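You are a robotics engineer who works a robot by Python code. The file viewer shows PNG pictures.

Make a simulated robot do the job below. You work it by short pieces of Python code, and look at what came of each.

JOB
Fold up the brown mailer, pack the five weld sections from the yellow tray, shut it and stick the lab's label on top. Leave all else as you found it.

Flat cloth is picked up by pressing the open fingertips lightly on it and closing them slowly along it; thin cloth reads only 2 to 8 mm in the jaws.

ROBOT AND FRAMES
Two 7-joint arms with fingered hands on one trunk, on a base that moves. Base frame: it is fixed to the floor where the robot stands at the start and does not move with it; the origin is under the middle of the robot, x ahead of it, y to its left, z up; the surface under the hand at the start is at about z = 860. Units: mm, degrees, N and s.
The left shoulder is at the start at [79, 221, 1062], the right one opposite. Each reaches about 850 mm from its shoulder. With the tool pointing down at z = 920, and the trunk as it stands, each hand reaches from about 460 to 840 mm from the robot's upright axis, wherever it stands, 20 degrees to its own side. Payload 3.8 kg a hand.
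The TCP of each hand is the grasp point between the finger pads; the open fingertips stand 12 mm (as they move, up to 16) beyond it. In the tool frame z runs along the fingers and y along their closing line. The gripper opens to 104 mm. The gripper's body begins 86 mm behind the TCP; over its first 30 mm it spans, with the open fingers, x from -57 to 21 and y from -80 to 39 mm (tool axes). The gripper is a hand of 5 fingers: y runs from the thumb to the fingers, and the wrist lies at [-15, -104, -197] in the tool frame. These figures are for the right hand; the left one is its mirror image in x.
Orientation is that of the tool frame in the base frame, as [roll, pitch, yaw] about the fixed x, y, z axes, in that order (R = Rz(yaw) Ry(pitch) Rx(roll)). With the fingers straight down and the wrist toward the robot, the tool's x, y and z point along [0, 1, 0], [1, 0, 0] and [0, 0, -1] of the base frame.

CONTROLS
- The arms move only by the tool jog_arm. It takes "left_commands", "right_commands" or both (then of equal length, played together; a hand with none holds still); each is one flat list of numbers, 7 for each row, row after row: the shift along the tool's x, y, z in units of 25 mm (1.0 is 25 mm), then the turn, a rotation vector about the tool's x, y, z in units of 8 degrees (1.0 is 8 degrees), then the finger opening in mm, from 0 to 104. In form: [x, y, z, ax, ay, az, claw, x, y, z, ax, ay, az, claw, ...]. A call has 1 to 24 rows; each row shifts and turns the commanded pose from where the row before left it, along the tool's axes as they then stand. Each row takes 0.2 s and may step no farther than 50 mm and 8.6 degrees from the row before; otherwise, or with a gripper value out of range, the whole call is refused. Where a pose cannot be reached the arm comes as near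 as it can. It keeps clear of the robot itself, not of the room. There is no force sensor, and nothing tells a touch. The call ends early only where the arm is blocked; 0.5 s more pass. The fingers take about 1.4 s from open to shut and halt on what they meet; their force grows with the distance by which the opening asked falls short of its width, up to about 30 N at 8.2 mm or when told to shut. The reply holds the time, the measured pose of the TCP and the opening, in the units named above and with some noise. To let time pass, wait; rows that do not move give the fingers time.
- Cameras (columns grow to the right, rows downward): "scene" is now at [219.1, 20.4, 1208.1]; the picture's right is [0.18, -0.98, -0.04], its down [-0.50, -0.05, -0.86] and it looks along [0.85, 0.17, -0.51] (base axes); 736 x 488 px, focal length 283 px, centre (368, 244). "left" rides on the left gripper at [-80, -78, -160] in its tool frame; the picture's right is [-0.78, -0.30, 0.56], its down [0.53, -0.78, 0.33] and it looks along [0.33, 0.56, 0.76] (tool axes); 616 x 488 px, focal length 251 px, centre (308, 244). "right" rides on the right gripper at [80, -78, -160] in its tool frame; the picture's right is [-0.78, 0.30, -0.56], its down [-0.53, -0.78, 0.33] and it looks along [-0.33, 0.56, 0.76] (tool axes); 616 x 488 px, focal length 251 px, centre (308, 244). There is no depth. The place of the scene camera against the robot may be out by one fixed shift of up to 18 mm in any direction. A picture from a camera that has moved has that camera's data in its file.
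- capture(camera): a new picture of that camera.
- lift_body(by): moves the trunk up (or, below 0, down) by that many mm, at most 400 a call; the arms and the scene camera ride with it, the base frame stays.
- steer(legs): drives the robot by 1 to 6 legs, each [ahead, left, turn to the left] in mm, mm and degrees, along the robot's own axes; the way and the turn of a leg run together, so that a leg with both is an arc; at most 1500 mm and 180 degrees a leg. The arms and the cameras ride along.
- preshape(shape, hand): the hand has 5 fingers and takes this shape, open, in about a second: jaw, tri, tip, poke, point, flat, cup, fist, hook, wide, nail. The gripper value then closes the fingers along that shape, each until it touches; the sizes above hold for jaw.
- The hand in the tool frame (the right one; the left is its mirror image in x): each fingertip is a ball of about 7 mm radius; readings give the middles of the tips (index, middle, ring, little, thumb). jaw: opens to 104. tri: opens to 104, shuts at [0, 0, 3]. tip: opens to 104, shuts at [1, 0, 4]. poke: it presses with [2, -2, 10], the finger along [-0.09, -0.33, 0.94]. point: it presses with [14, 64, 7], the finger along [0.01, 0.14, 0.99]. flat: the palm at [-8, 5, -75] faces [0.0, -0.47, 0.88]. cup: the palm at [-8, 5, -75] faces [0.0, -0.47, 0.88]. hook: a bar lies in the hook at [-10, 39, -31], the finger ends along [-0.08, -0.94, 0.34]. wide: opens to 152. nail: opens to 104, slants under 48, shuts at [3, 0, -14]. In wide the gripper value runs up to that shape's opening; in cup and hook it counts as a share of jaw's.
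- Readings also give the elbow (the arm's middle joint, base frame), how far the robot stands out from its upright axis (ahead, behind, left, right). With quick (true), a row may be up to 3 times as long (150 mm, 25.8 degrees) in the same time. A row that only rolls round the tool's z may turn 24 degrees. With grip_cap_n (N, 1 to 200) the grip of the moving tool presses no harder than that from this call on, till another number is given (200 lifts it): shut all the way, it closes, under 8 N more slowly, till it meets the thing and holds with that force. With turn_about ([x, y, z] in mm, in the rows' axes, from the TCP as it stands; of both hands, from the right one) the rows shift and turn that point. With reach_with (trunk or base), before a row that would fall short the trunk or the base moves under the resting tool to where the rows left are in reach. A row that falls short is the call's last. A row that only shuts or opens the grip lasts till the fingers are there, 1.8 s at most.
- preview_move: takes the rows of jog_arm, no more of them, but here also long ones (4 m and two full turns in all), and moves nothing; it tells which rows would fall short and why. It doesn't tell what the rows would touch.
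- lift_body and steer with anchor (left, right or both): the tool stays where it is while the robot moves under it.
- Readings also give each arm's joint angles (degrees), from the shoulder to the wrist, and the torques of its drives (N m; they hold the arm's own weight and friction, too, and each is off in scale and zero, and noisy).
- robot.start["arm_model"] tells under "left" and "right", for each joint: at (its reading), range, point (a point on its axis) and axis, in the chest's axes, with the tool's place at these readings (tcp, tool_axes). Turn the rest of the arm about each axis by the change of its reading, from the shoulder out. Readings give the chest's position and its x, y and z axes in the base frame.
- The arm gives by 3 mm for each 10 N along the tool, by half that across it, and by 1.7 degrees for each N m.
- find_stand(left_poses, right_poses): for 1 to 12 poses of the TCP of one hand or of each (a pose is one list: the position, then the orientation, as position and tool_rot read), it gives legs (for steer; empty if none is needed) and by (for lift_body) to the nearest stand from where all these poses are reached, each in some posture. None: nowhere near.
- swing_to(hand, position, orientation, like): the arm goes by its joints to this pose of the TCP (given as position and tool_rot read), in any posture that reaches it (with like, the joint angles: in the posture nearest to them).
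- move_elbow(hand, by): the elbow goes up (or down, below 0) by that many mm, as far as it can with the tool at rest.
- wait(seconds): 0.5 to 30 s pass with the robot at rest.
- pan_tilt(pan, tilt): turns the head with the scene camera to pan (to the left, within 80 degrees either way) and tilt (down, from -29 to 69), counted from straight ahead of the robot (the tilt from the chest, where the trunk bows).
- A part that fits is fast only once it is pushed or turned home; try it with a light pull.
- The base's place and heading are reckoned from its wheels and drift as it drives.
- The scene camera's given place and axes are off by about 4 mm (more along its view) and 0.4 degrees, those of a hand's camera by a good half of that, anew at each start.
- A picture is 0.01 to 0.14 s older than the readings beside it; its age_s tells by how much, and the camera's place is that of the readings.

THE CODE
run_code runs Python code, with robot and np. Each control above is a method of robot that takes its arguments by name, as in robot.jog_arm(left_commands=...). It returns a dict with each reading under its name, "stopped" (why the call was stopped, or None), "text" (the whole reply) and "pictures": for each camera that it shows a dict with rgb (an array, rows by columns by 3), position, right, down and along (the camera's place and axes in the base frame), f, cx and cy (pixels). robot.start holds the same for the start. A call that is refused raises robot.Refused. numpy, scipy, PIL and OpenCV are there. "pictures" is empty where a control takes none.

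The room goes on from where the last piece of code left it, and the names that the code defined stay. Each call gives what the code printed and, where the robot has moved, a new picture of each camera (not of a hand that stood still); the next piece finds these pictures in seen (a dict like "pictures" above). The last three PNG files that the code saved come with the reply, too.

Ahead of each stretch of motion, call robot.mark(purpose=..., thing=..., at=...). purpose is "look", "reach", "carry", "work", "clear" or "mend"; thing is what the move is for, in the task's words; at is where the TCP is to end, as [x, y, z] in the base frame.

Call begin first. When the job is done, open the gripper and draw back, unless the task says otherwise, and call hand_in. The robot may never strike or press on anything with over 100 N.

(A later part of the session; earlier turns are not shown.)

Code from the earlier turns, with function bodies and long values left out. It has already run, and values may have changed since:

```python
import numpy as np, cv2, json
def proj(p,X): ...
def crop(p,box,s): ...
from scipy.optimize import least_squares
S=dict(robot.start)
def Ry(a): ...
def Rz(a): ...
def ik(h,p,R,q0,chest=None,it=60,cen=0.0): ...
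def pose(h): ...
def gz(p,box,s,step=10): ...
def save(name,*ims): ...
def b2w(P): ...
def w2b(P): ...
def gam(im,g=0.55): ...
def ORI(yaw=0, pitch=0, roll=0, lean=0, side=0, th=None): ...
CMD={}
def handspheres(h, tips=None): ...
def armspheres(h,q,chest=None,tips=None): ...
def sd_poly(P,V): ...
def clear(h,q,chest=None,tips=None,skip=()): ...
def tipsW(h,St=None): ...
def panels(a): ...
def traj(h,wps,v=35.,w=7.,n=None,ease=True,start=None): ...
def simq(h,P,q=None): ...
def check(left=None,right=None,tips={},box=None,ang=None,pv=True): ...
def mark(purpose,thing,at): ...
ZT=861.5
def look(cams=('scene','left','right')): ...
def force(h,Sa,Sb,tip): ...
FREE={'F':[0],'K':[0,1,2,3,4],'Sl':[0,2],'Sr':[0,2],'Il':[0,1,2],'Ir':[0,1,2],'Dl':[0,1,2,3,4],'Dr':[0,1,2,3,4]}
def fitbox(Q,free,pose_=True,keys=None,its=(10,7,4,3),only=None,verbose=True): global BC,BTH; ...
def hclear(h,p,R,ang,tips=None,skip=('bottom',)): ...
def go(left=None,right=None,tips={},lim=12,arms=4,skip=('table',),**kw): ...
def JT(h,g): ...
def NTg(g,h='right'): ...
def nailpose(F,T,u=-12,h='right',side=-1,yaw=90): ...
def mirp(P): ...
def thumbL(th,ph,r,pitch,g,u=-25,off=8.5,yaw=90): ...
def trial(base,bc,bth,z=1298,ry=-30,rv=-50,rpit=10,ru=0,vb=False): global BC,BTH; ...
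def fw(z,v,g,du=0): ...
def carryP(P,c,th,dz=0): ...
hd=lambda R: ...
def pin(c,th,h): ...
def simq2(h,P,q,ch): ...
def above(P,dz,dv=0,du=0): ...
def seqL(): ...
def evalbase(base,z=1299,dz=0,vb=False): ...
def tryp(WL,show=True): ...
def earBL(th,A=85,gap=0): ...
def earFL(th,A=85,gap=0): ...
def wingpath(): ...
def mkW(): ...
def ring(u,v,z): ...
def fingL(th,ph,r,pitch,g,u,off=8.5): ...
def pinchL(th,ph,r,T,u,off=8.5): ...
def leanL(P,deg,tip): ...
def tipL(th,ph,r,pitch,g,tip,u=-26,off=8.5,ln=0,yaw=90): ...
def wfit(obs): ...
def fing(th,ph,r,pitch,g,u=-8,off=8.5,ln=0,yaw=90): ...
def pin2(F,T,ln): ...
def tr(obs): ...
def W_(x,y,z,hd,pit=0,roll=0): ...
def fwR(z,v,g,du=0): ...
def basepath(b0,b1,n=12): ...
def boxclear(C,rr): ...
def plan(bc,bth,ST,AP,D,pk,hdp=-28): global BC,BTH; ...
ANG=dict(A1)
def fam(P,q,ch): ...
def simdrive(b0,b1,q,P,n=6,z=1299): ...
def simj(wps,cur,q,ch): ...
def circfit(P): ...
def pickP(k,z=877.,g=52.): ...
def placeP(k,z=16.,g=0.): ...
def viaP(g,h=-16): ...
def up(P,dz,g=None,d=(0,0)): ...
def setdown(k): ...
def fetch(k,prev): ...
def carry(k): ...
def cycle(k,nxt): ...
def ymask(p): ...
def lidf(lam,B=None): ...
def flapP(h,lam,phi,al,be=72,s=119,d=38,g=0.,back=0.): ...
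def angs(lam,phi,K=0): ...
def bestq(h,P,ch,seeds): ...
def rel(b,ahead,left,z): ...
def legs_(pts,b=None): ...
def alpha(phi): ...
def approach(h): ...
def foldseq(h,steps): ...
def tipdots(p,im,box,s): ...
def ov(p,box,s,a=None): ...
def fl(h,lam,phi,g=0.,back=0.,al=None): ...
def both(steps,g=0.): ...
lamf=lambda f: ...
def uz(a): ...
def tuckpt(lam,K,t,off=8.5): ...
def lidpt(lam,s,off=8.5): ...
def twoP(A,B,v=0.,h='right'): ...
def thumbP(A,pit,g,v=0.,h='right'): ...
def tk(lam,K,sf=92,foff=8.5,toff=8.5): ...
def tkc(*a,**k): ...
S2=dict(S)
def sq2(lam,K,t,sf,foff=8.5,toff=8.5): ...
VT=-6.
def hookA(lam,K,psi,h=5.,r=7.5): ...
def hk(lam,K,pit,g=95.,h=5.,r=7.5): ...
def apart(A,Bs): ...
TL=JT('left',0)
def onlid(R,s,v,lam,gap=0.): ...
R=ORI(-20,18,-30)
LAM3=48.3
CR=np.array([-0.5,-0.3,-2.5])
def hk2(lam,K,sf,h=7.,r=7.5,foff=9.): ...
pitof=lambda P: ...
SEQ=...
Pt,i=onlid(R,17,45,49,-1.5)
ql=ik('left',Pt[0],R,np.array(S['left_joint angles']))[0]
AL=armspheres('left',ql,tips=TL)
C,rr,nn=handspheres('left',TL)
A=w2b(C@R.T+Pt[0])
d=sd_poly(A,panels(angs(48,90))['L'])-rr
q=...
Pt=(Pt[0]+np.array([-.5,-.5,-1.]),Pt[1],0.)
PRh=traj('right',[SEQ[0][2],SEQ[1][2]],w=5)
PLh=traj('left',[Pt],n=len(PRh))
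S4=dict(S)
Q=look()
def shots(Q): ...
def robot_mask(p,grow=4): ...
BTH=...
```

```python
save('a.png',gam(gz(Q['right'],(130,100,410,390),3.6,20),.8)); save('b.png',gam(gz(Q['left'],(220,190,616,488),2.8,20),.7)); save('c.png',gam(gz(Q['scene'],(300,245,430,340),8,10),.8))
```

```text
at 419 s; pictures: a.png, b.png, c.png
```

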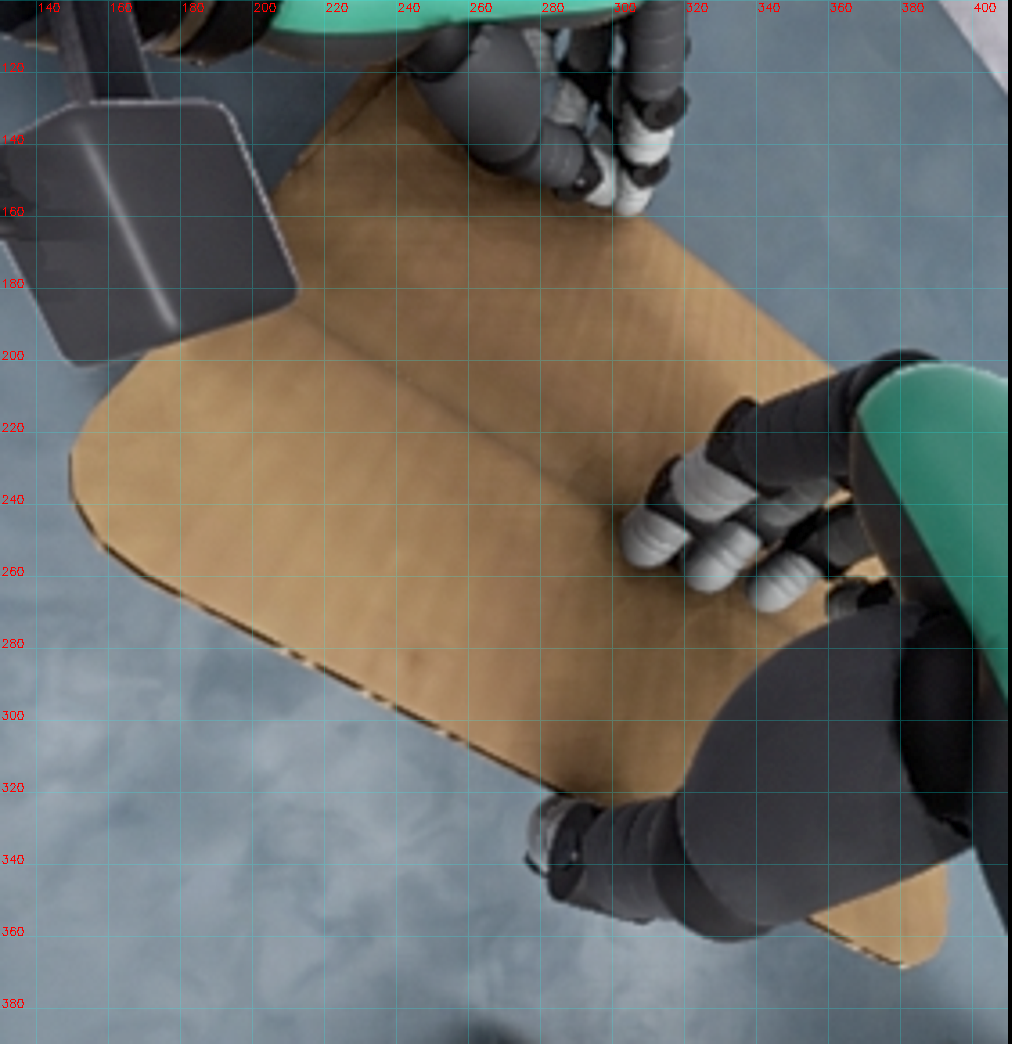

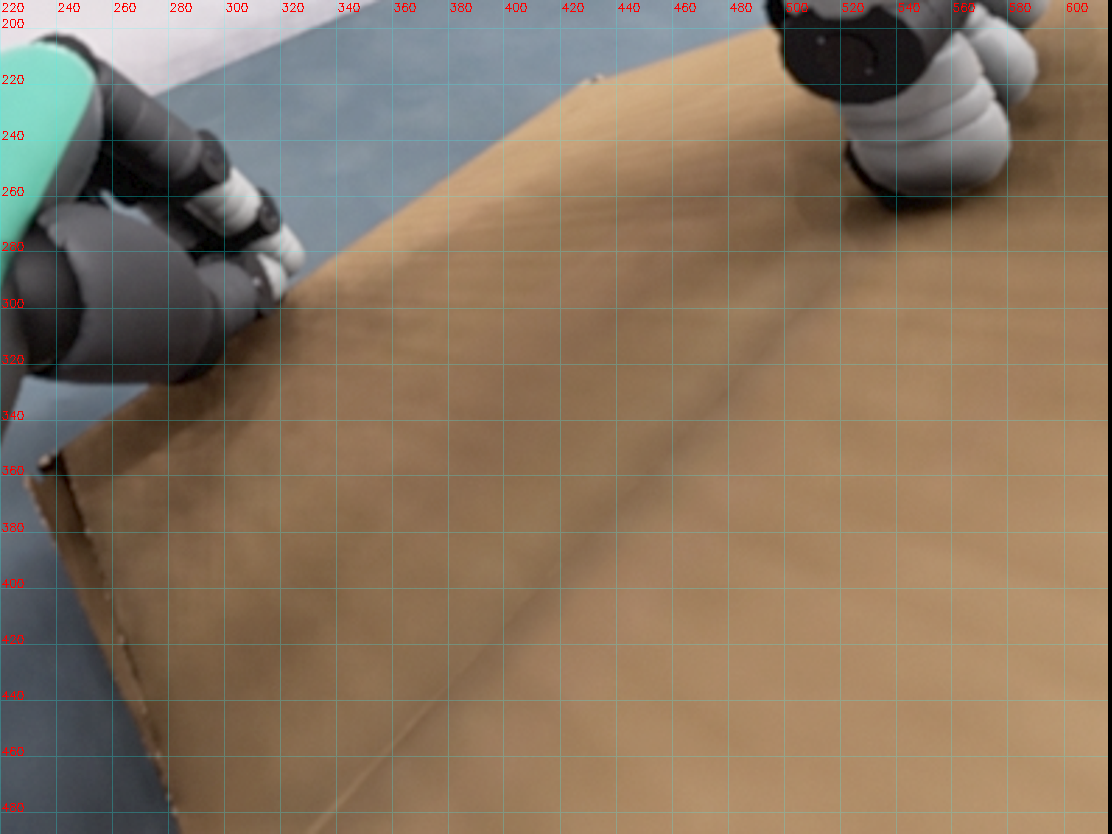

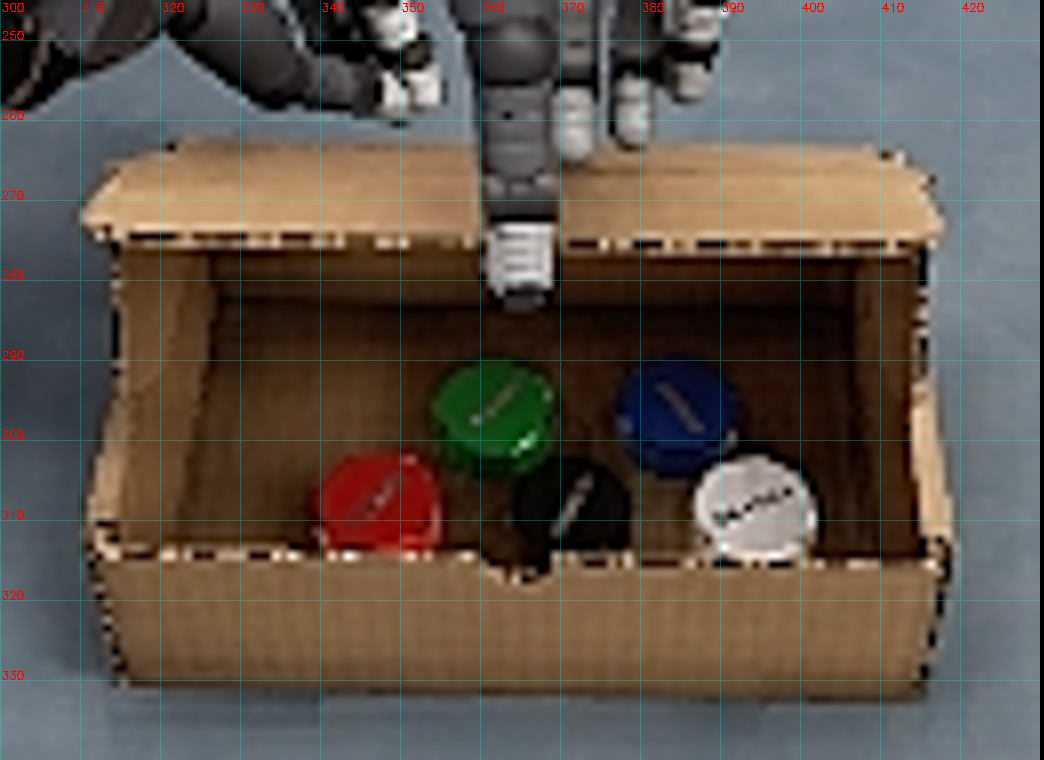

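```python
def blines(lam,K,B=86.,F=86.):
    H,es,n_=lidf(lam,B); no=-n_; ek,nk=uz(lam+K); Cc=H+es*154.5; V=np.array([0,1.,0]); T=Cc+ek*72
    Ft=np.array([-79.5-78*np.cos(np.radians(F)),0,1.5+78*np.sin(np.radians(F))])
    bis=(no+nk)/np.linalg.norm(no+nk)
    return dict(tip=(T+nk*1.5,V),tipm=(T,V),crease=(Cc+bis*1.5,V),hinge=(H+np.array([1.,0,1.5]),V),ftop=(Ft,V),fbot=(np.array([-81,0,0.]),V),floor=(np.array([78,0,3.]),V),
      lidL=(H+no*1.5+V*113.5,es),lidR=(H+no*1.5-V*113.5,es),tuckL=(Cc+nk*1.5+V*107.5,ek),tuckR=(Cc+nk*1.5-V*107.5,ek),fL=(np.array([-80,123,0.]),(Ft-[-79.5,0,0])/78),fR=(np.array([-80,-123,0.]),(Ft-[-79.5,0,0])/78))
def mfit(Q,obs,x0,tilt=True):
    def M(x):
        pv=np.array([80. if x[3]>0 else -80.,0,0]); Rt=Ry(x[3]); Rw=Rz(x[2])
        return Rw@Rt,np.array([x[0],x[1],ZT])+Rw@(pv-Rt@pv)
    def r(x):
        Rm,t=M(x); Ls=blines(x[4],x[5]); o=[]
        for k,nm,uv in obs:
            p=Q[k]; A=Rm@Ls[nm][0]+t-p['position']; d=Rm@Ls[nm][1]; n=np.cross(A,d)
            l=np.array([n@p['right'],n@p['down'],n@p['along']]); e=(l@[(uv[0]-p['cx'])/p['f'],(uv[1]-p['cy'])/p['f'],1])/np.hypot(l[0],l[1])*p['f']
            dist=np.linalg.norm(n)/np.linalg.norm(d); o.append(e/(0.6+1.5*p['f']/max(dist,50)))
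        return np.r_[o,(x-x0)*[.02,.02,.05,.1 if tilt else 100,.02,.02]]
    x0=np.array(x0,float); s=least_squares(r,x0,loss='soft_l1'); print('mfit',s.x.round(1),'res',np.round(r(s.x)[:len(obs)],1).tolist()); return s.x,M(s.x)
obs=[('right','tip',(175,262.5)),('right','tip',(280,315.5)),('right','tip',(372,363)),('right','crease',(220,193)),('right','crease',(285,234.5)),('right','hinge',(315,165)),('right','hinge',(358,200)),('right','tuckL',(165,204)),
('left','crease',(335,484)),('left','crease',(420,392)),('left','crease',(500,305)),('left','hinge',(255,345)),('left','hinge',(340,281)),('left','hinge',(415,228)),('left','lidL',(250,378)),('left','lidL',(282,478)),('left','lidR',(480,204.5)),
('scene','tipm',(320,274.6)),('scene','tipm',(408,275.8)),('scene','hinge',(335,262.8)),('scene','hinge',(400,263.3)),('scene','ftop',(320,314.2)),('scene','ftop',(410,315.6)),('scene','fbot',(320,330.7)),('scene','fbot',(410,332.3)),('scene','floor',(335,282.5)),('scene','floor',(400,283.5)),('scene','fL',(314.3,328)),('scene','fR',(416.3,328))]
x,(Rm,t)=mfit(Q,obs,[793,348,13.4,1,49,12])
Tb=(tipsW('right')-t)@Rm; H,es,n_=lidf(x[4]); ek,nk=uz(x[4]+x[5]); Cc=H+es*154.5
print('fingers',[(round((a-H)@es,1),round(-(a-H)@n_,1)) for a in Tb[:3]],'thumb',round((Tb[4]-Cc)@ek,1),round((Tb[4]-Cc)@nk,1))
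Tl=(tipsW('left')-t)@Rm; print('left',[(round((a-H)@es,1),round(-(a-H)@n_,1)) for a in Tl])
```

```text
mfit [793.6 348.8  14.3   0.   49.1   8.2] res [2.8, 2.8, 2.5, -0.3, 0.1, 1.8, 1.6, -0.4, -0.1, -0.2, -0.2, -1.3, -0.0, -0.1, 0.1, 0.2, 1.6, -0.5, -1.1, -1.4, -1.6, -0.3, -1.0, 0.8, -0.0, -0.0, -0.6, -0.2, 0.3]
fingers [(np.float64(157.0), np.float64(4.3)), (np.float64(153.9), np.float64(6.3)), (np.float64(152.5), np.float64(10.0))] thumb 75.0 -8.3
left [(np.float64(19.2), np.float64(14.4)), (np.float64(11.6), np.float64(12.4)), (np.float64(0.6), np.float64(13.1)), (np.float64(-1.9), np.float64(20.7)), (np.float64(19.1), np.float64(11.7))]
at 419 s; pictures: none, as the robot has not moved
```

```python
for ks in (('left','right','scene'),('left','scene'),('right','scene'),('left','right')):
    print(ks); x,(Rm,t)=mfit(Q,[o for o in obs if o[0] in ks],[790,348,13.4,3,52,12])
    Tb=(tipsW('right')-t)@Rm; H,es,n_=lidf(x[4]); ek,nk=uz(x[4]+x[5]); Cc=H+es*154.5
    print('   fingers',[(round((a-H)@es,1),round(-(a-H)@n_,1)) for a in Tb[:2]],'thumb',round((Tb[4]-Cc)@ek,1),round((Tb[4]-Cc)@nk,1),'left',round(-(((tipsW('left')-t)@Rm)[4]-H)@n_,1))
print(Q['right']['age_s'] if 'age_s' in Q['right'] else Q['right'].keys())
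Q2=look(); print([np.abs(Q2[k]['position']-Q[k]['position']).max().round(1) for k in Q],[np.abs(Q2[k]['rgb'].astype(int)-Q[k]['rgb']).mean().round(1) for k in Q])
```

```text
('left', 'right', 'scene')
mfit [793.8 348.8  14.2   0.   49.3   6.8] res [2.4, 2.5, 2.3, -0.2, 0.2, 1.7, 1.6, -0.5, -0.1, -0.1, -0.1, -1.5, -0.1, -0.1, 0.2, 0.3, 1.5, -0.9, -1.4, -1.5, -1.6, -0.4, -1.0, 0.7, -0.0, -0.1, -0.6, -0.2, 0.3]
   fingers [(np.float64(157.2), np.float64(4.7)), (np.float64(154.0), np.float64(6.8))] thumb 74.8 -9.4 left 11.6
('left', 'scene')
mfit [792.  348.7  13.8   0.   48.8  10.1] res [-0.1, 0.1, 0.2, -0.9, 0.6, 0.7, 0.1, -0.0, 0.9, 0.1, -0.1, -1.2, -1.0, -0.0, -0.3, 1.1, 0.7, 0.2, -0.1, 0.1, 0.3]
   fingers [(np.float64(155.8), np.float64(4.3)), (np.float64(152.6), np.float64(6.5))] thumb 73.9 -6.4 left 12.5
('right', 'scene')
mfit [795.4 348.3  13.9   0.   49.8   6.1] res [1.6, 2.0, 2.0, -0.7, -0.1, 1.1, 1.1, -0.1, -1.1, -1.4, -1.8, -1.8, -0.9, -1.3, 0.1, -0.3, -0.5, -0.9, -0.5, 0.2]
   fingers [(np.float64(158.2), np.float64(5.0)), (np.float64(155.0), np.float64(7.0))] thumb 75.9 -9.4 left 10.7
('left', 'right')
mfit [773.5 344.9  14.8  18.6  69.2   3.1] res [0.1, 0.1, -0.2, 0.0, 0.1, 1.2, 0.7, -0.3, 0.3, -0.1, -0.4, -1.1, -0.1, -0.5, -0.1, 0.3, 0.2]
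   fingers [(np.float64(164.0), np.float64(9.8)), (np.float64(160.9), np.float64(11.7))] thumb 81.1 -7.2 left 14.0
0.082
[np.float64(0.5), np.float64(0.2), np.float64(0.0)] [np.float64(3.2), np.float64(4.7), np.float64(4.2)]
at 419 s; pictures: none, as the robot has not moved
```

```python
BC=np.array([795.,348.5]); BTH=13.8; ANG.update(L=53,K=10)
hl=hclear('left',*pose('left')[:2],ANG); print(hl,w2b(tipsW('right')[4]).round(1))
Pl2=(CMD['left'][0]-Rz(BTH)@uz(49)[1]*(hl['L'][0]+1.5),CMD['left'][1],0.)
G=86.; CR=np.array([0.5,-0.5,-3.])
ST_=[(49,10,-20,7.5),(49,13,-14,6),(49,19,-7,5),(49.3,26,-1,4),(49.6,33,4,3.5),(50,40,9,3.5),(50,45,12,3.5)]
PRh=[hk(l,K,p,G,h=8,r=r_) for l,K,p,r_ in ST_]
for (l,K,p,r_),P in zip(ST_,PRh): print(K,{k:v for k,v in hclear('right',P[0]-CR,P[1],angs(l,90,K),tips=JT('right',G)).items() if v[0]<20})
mark('work','brown mailer tuck flap',sq2(54,100,55,80)[0])
r=go(left=[Pl2]*len(PRh),right=PRh)
print(S['right_fingertips'])
Q=look(); ANG.update(L=54,K=44); fitbox(Q,['L','K'],its=(12,8,5,3)); shots(Q)
```

```text
{'B': (5, 'f2'), 'L': (4, 'thumb'), 'Dl': (24, 'thumb')} [-100.7   -3.4  213.9]
10 {'L': (8, 'f0'), 'K': (2, 'thumb')}
13 {'L': (14, 'f1'), 'K': (1, 'thumb')}
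19 {'L': (17, 'f0'), 'K': (0, 'thumb')}
26 {'L': (17, 'f0'), 'K': (-1, 'thumb')}
33 {'L': (16, 'f1'), 'K': (-1, 'thumb')}
40 {'L': (14, 'f0'), 'K': (-1, 'thumb')}
45 {'L': (13, 'f0'), 'K': (-1, 'thumb')}
L box [73.3 44.  98.3] err [ 1.1 -0.1  2.2] [ 1.8 -0.5  3.4] rot [ 0.2 -0.3  0.1] g 0.2 q [  68.   23. -100.   47.  -11.   19.  120.] elb [ 429.  566. 1233.]
    tips [ 72.6  35.6 100.4] [81.7 48.7 91. ] [88.4 63.6 86.2] [93.8 82.9 87.9] [78.6 44.5 99.4] tq [15.6, 0.31, 3.27, -0.19, 0.09, 0.23, 0.02]
R box [-60.3  -5.4 178.9] err [-0.2  1.4  2.4] [-0.6  1.1  3.3] rot [ 0.1 -0.1 -0.1] g 86.6 q [ 51.  24. -70. 104.   9. -83.  71.] elb [ 551.  -44. 1175.]
    tips [-10.1   1.1 185.5] [-10.3 -16.2 185.6] [-10.6 -33.1 189.2] [-14.4 -49.  205.6] [-110.    -5.4  164.6] tq [13.76, 0.3, 6.54, 3.57, -0.82, 0.17, 0.06]
t 421.0 chest [219.7, 192.5, 1344.1]
[[6.6, 50.4, 4.1], [-10.7, 50.3, 4.0], [-27.6, 50.8, 0.3], [-43.5, 50.5, -16.5], [-0.1, -51.6, 3.6]]
fit [800.3 351.3] 15.27 {'F': 86, 'B': 86, 'L': 53.5, 'eBr': 90, 'eFr': 90, 'Sr': 88, 'Ir': 180, 'eBl': 90, 'eFl': 90, 'Sl': 89, 'Il': 180, 'Dl': 90, 'Dr': 90, 'K': 63.7} n {'scene': 51, 'left': 0, 'right': 36} med 0.77 {'L': 0, 'K': 8}
lam 49.5 R fingers s,off [(np.float64(145.2), np.float64(15.0)), (np.float64(145.7), np.float64(14.7))] thumb t,n 82.5 18.5 tip [-99.3   0.  152.7]
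L thumb s,off 21.3 7.4 F right [0.6 1.2 0.3] F left [ 1.5 -0.   3.1]
at 421 s; pictures: scene, right, a.png, b.png
```

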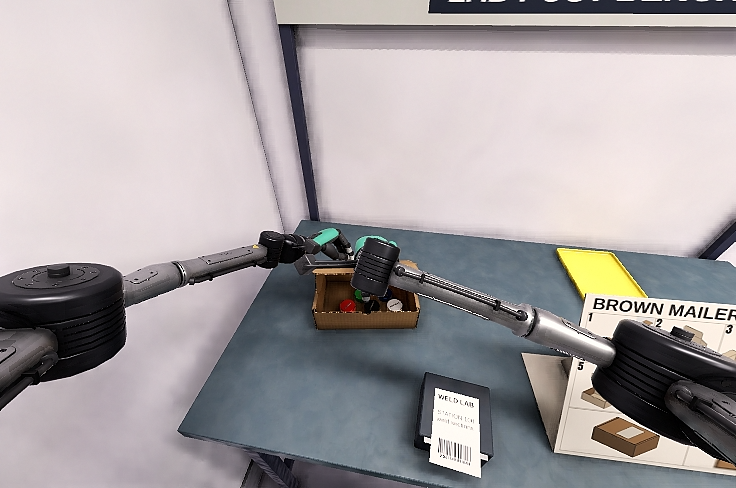

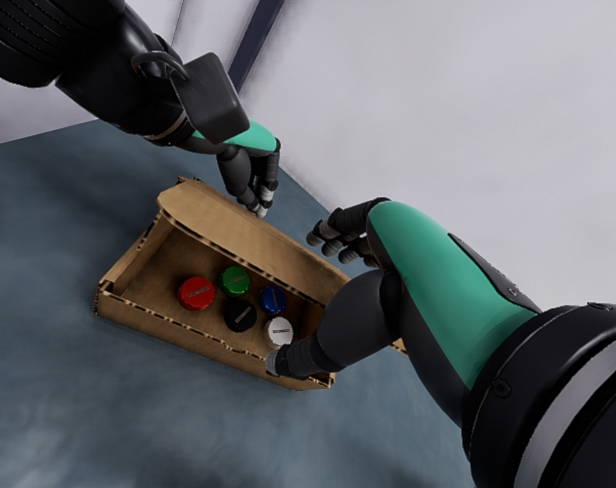

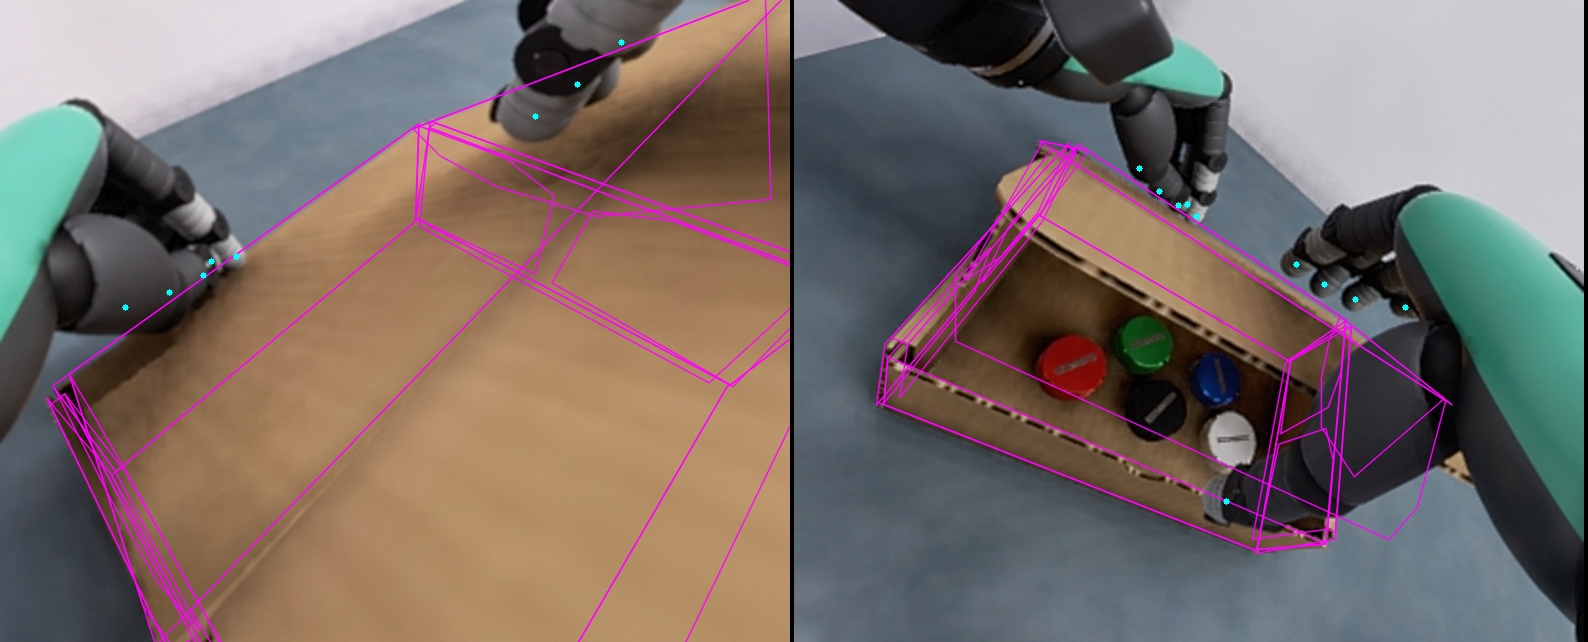

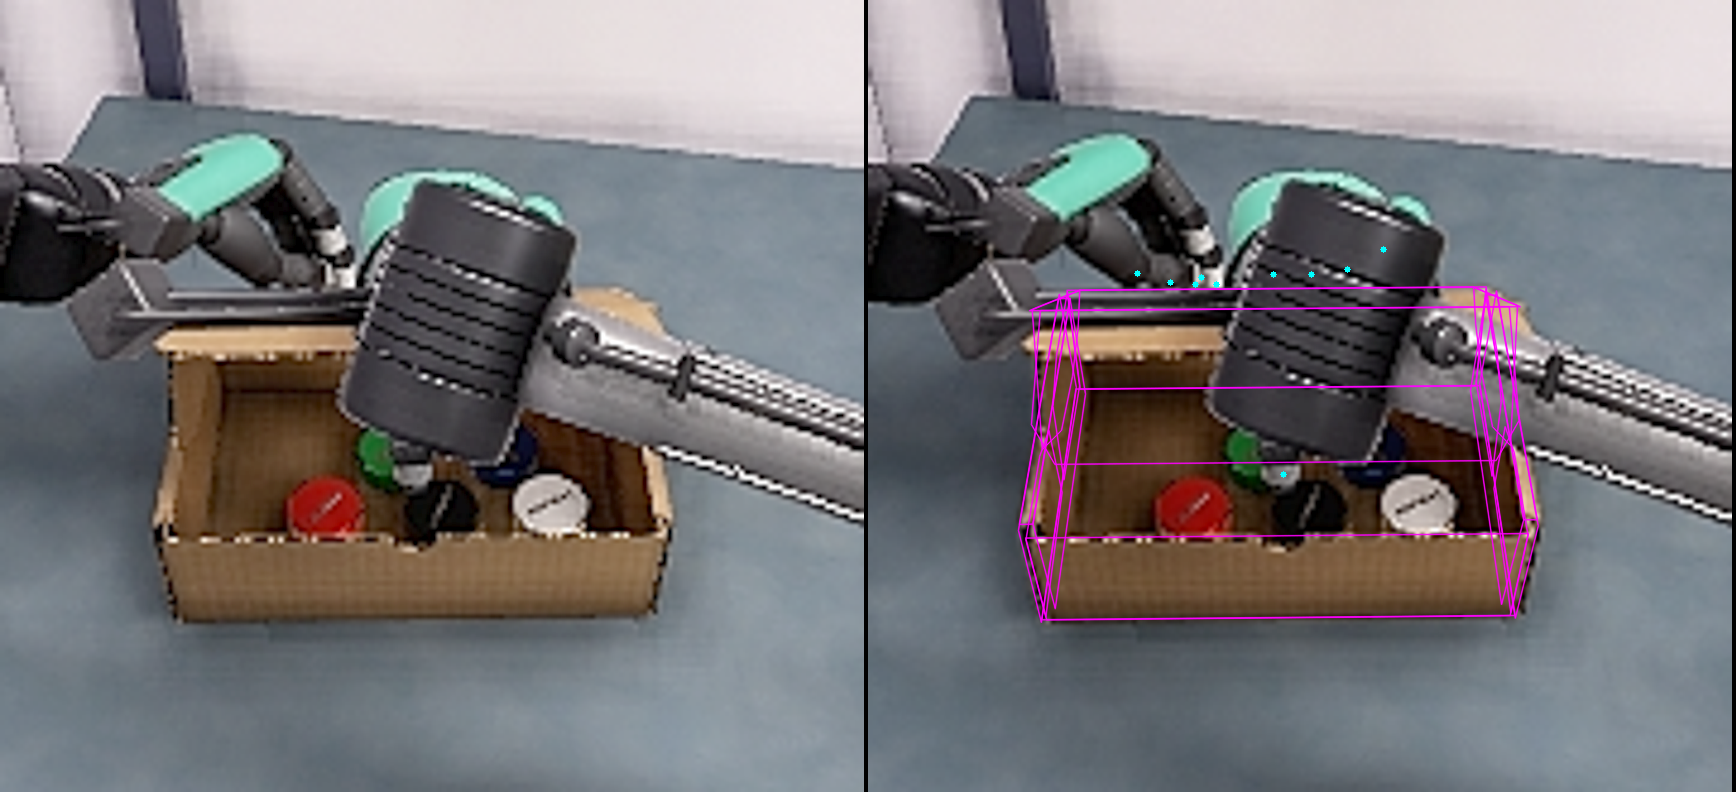

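```python
QF5=Q; ANG.update(L=53.5,K=11); BC=np.array([800.3,351.3]); BTH=15.2
fitbox(Q,['L','K'],its=(8,5,3))
save('a.png',gam(gz(Q['right'],(85,160,415,400),3.3,20),.7)); save('b.png',ov(Q['right'],(85,160,415,400),3.3),ov(Q['scene'],(300,245,430,340),6))
print(tuckpt(ANG['L']-4,ANG['K'],72,0).round(1),hclear('right',*pose('right')[:2],ANG),hclear('left',*pose('left')[:2],ANG))
```

```text
fit [800.5 350.5] 15.29 {'F': 86, 'B': 86, 'L': 54.4, 'eBr': 90, 'eFr': 90, 'Sr': 88, 'Ir': 180, 'eBl': 90, 'eFl': 90, 'Sl': 89, 'Il': 180, 'Dl': 90, 'Dr': 90, 'K': 7.5} n {'scene': 61, 'left': 0, 'right': 57} med 0.62 {'L': 0, 'K': 23}
[-95.1   0.  216.1] {'L': (10, 'f1'), 'K': (3, 'thumb')} {'B': (-1, 'f2'), 'L': (-4, 'f1'), 'Dl': (21, 'cuff')}
at 421 s; pictures: a.png, b.png
```

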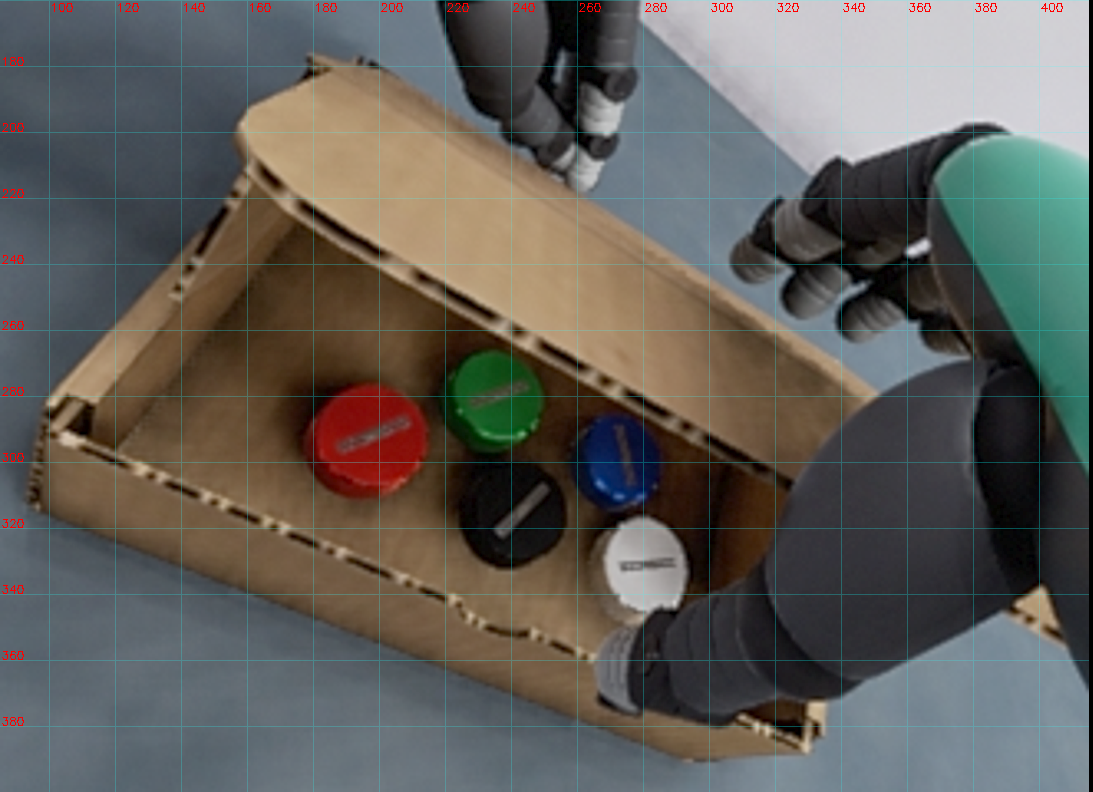

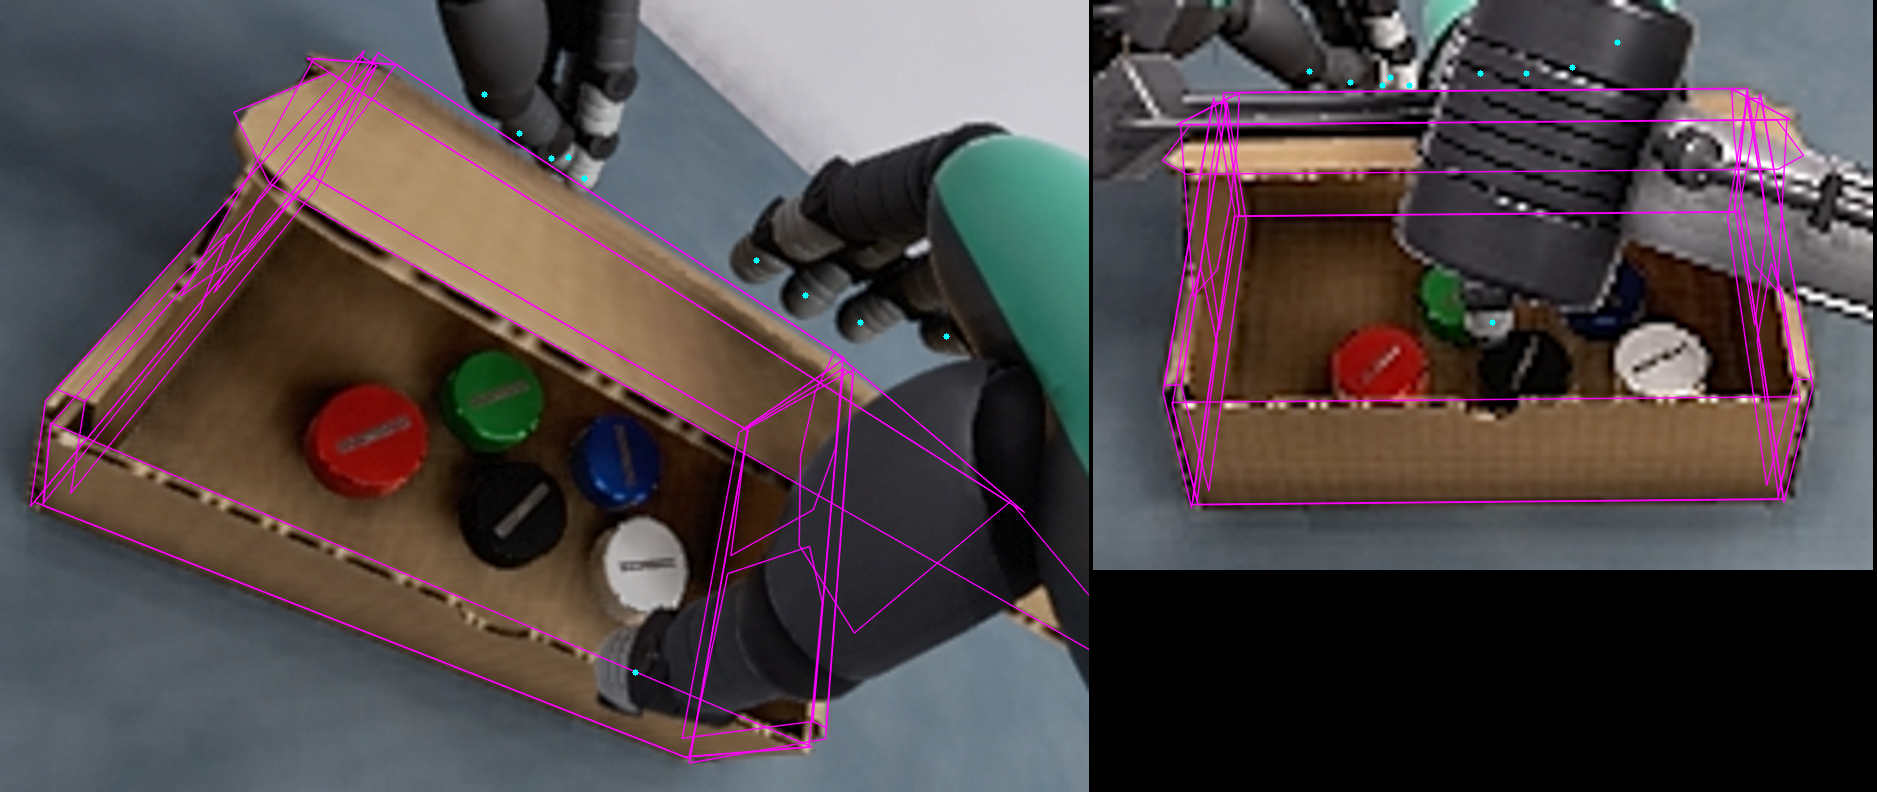

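```python
BC=np.array([799.5,350.4]); BTH=15.3; ANG.update(L=54.5,K=9); LAM4=50.5; VP=10.
CR=np.array([0.5,-0.5,-2.5])
def pk(lam,K,pit,g=0.,t=57.):
    R=ORI(0,pit); return (b2w(tuckpt(lam,K,t,0)+[0,VP,0])-R@np.array([0,0,3.5])+CR,R,g)
c=CMD['right']; pre=pk(LAM4,9,58,30.,t=98)
mid=thumbP(np.array([-126,0,190.]),34,62.,2.); mid=(mid[0]+CR,mid[1],mid[2])
P0=traj('right',[mid,pre],v=26)
check(right=P0,box=True,tips={'right':JT('right',50)})
for P in P0: print({k:v for k,v in hclear('right',P[0]-CR,P[1],ANG,tips=JT('right',P[2])).items() if v[0]<20},end=' ')
print()
q=simq('right',P0)[-1][0]; AL=armspheres('left',np.array(S['left_joint angles']))
FS=[(LAM4,9,58),(50,20,68),(49,32,76),(48,45,80),(47,60,82),(47,72,82)]
for lam,K,p in FS:
    P=pk(lam,K,p); q,e,a,pts=ik('right',P[0],P[1],q); T=JT('right',3); cl=clear('right',q,tips=T)
    print(lam,K,q.round(),round(e),'wr',w2b(pts[5]).round(),'elb',pts[3].round(),{k:cl[k] for k in('table','printer','label','card')},{k:v for k,v in hclear('right',P[0]-CR,P[1],angs(lam,90,K),tips=T).items() if v[0]<20},round(apart(AL,[armspheres('right',q,tips=T)])))
def fp(lam,K,pit,g=36.,t=55.,off=8.5):
    R=ORI(0,pit); T=JT('right',g); return (b2w(tuckpt(lam,K,t,off)+[0,VP-2.5,0])-R@(T[0]+T[1])/2+CR,R,g)
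for lam,K,p,g in [(47,72,76,20),(48,80,62,36),(50,100,50,36),(60,102,45,36),(68,102,45,36)]:
    P=fp(lam,K,p,g); q,e,a,pts=ik('right',P[0],P[1],q); T=JT('right',g); cl=clear('right',q,tips=T)
    print(lam,K,q.round(),round(e),'wr',w2b(pts[5]).round(),{k:cl[k] for k in('table','printer','label','card')},{k:v for k,v in hclear('right',P[0]-CR,P[1],angs(lam,90,K),tips=T).items() if v[0]<20})
```

```text
right 8 rows; ikerr 0.0 margin [110.  48.  56.  27. 112.  27.  78.] q end [ 44.  28. -91. 114. -52. -88.  94.] elbow [ 524.  -68. 1147.]
    {'table': (166, 'thumb', 0), 'printer': (139, 'wrist', 7), 'label': (141, 'fore', 7), 'card': (102, 'upper', 0), 'wall': (336, 'cam', 0)}
    arms apart (65, 'cam', 'palm', 0)
    box right {'L': (3, 'f0', 0), 'K': (-1, 'f1', 0)}
    preview: every row is in reach | right fingertips at the last pose, as now bent (base frame): [[707.0, 341.0, 1130.0], [711.0, 325.0, 1130.0], [713.0, 308.0, 1133.0], [704.0, 290.0, 1141.0], [656.0, 321.0, 1045.0]]
{'L': (13, 'f1'), 'K': (12, 'thumb')} {} {} {} {} {} {} {} 
50.5 9 [ 45.  26. -91. 106. -51. -84.  98.] 0 wr [-309.   -6.  222.] elb [ 528.  -58. 1148.] {'table': (179, 'wrist'), 'printer': (121, 'wrist'), 'label': (126, 'fore'), 'card': (111, 'upper')} {'K': (1, 'f0')} 63
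50 20 [ 43.  24. -95.  98. -64. -86. 106.] 0 wr [-312.   -6.  174.] elb [ 521.  -50. 1138.] {'table': (131, 'wrist'), 'printer': (80, 'wrist'), 'label': (86, 'fore'), 'card': (113, 'upper')} {'K': (1, 'f1')} 69
49 32 [ 42.  21. -97.  90. -72. -90. 112.] 0 wr [-308.   -6.  134.] elb [ 515.  -36. 1131.] {'table': (92, 'wrist'), 'printer': (51, 'wrist'), 'label': (55, 'fore'), 'card': (114, 'upper')} {'K': (1, 'f0')} 74
48 45 [ 41.  18. -98.  83. -76. -92. 117.] 0 wr [-302.   -6.  109.] elb [ 511.  -25. 1126.] {'table': (67, 'wrist'), 'printer': (33, 'fore'), 'label': (37, 'fore'), 'card': (117, 'upper')} {'K': (1, 'f1')} 78
47 60 [ 41.  16. -99.  77. -78. -93. 120.] 0 wr [-296.   -6.   90.] elb [ 506.  -15. 1122.] {'table': (47, 'wrist'), 'printer': (18, 'fore'), 'label': (25, 'fore'), 'card': (120, 'upper')} {'K': (0, 'thumb')} 82
47 72 [ 40.  15. -99.  74. -78. -93. 122.] 0 wr [-291.   -6.   79.] elb [ 503.   -8. 1119.] {'table': (36, 'wrist'), 'printer': (10, 'fore'), 'label': (19, 'fore'), 'card': (123, 'upper')} {'K': (-3, 'thumb')} 86
47 72 [ 40.  17. -98.  80. -74. -90. 119.] 0 wr [-305.   -6.   94.] {'table': (51, 'wrist'), 'printer': (20, 'fore'), 'label': (26, 'fore'), 'card': (121, 'upper')} {'K': (2, 'f1')}
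48 80 [ 39.  21. -95.  91. -62. -84. 110.] 0 wr [-317.   -6.  133.] {'table': (90, 'wrist'), 'printer': (49, 'wrist'), 'label': (52, 'fore'), 'card': (119, 'upper')} {'K': (1, 'f0')}
50 100 [ 40.  23. -91.  95. -49. -78. 104.] 0 wr [-305.   -6.  163.] {'table': (89, 'thumb'), 'printer': (71, 'wrist'), 'label': (76, 'fore'), 'card': (118, 'upper')} {'F': (18, 'thumb'), 'K': (1, 'f0')}
60 102 [ 38.  23. -90.  94. -46. -77. 103.] 0 wr [-307.   -6.  155.] {'table': (63, 'thumb'), 'printer': (65, 'wrist'), 'label': (69, 'fore'), 'card': (120, 'upper')} {'F': (19, 'thumb'), 'K': (1, 'f0')}
68 102 [ 37.  21. -91.  90. -48. -76. 107.] 0 wr [-310.   -6.  133.] {'table': (41, 'thumb'), 'printer': (49, 'fore'), 'label': (51, 'fore'), 'card': (123, 'upper')} {'F': (3, 'f0'), 'K': (2, 'f1')}
at 421 s; pictures: scene
```

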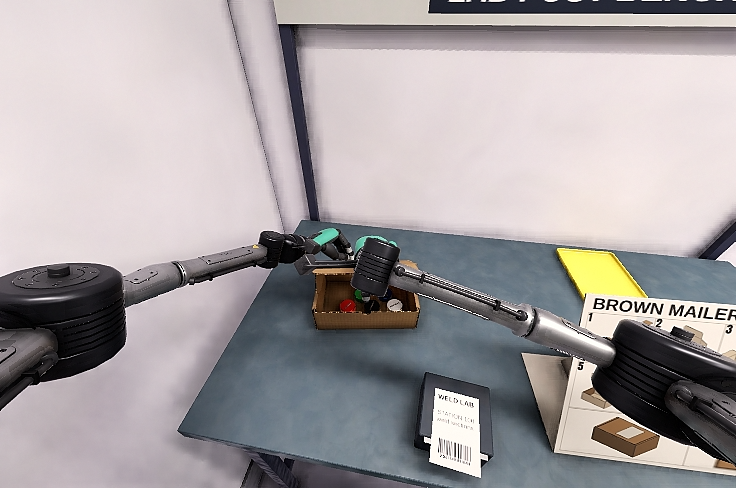

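```python
VP=40.; pre=pk(LAM4,9,58,30.,t=98)
mid=thumbP(np.array([-126,0,190.]),34,62.,16.); mid=(mid[0]+CR,mid[1],mid[2])
P0=traj('right',[mid,pre],v=26)
check(right=P0,tips={'right':JT('right',50)})
mark('mend','brown mailer tuck flap',pk(LAM4,9,58)[0])
r=go(right=P0)
Q=look(); fitbox(Q,['L','K'],its=(8,5,3)); shots(Q)
```

```text
right 8 rows; ikerr 0.0 margin [111.  45.  54.  30. 113.  25.  79.] q end [ 45.  22. -93. 110. -51. -90.  93.] elbow [ 528.  -37. 1144.]
    {'table': (166, 'thumb', 0), 'printer': (145, 'fore', 7), 'label': (142, 'fore', 7), 'card': (102, 'upper', 0), 'wall': (317, 'cam', 7)}
    arms apart (44, 'cam', 'f0', 6)
    preview: every row is in reach | right fingertips at the last pose, as now bent (base frame): [[699.0, 370.0, 1130.0], [703.0, 354.0, 1130.0], [705.0, 337.0, 1133.0], [696.0, 319.0, 1141.0], [648.0, 351.0, 1045.0]]
L box [69.6 42.1 98.1] err [ 1.  -0.1  2.1] [1.9 0.8 3.1] rot [ 0.2 -0.3  0.1] g 0.2 q [  68.   23. -100.   47.  -11.   19.  120.] elb [ 429.  566. 1233.]
    tips [ 68.7  33.7 100.2] [78.2 46.5 90.8] [85.2 61.3 86. ] [91.1 80.5 87.7] [74.9 42.5 99.2] tq [15.42, 0.22, 3.34, 0.06, 0.03, 0.29, 0.0]
R box [-122.    39.7  230.2] err [-0.7  0.4  3.9] [-0.6  0.2  3. ] rot [-0.2 -0.4 -0.1] g 33.2 q [ 46.  22. -93. 110. -51. -90.  93.] elb [ 526.  -37. 1144.]
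    tips [-108.3   46.1  247.3] [-107.8   28.8  248.6] [-109.8   12.6  250. ] [-118.9   -3.4  257.8] [-130.7   40.9  211.3] tq [10.48, -0.97, 5.73, 4.51, -1.11, -0.28, 0.07]
t 423.0 chest [219.6, 192.4, 1344.0]
fit [799.9 348.3] 15.57 {'F': 86, 'B': 86, 'L': 53.5, 'eBr': 90, 'eFr': 90, 'Sr': 88, 'Ir': 180, 'eBl': 90, 'eFl': 90, 'Sl': 89, 'Il': 180, 'Dl': 90, 'Dr': 90, 'K': 10.1} n {'scene': 123, 'left': 0, 'right': 80} med 0.7 {'L': 0, 'K': 43}
lam 49.5 R fingers s,off [(np.float64(256.0), np.float64(2.9)), (np.float64(256.5), np.float64(4.1))] thumb t,n 100.5 -21.8 tip [-93.9   0.  217.4]
L thumb s,off 20.2 8.2 F right [ 8.9  3.8 -1.7] F left [1.7 0.2 3.2]
at 423 s; pictures: scene, right, a.png, b.png
```

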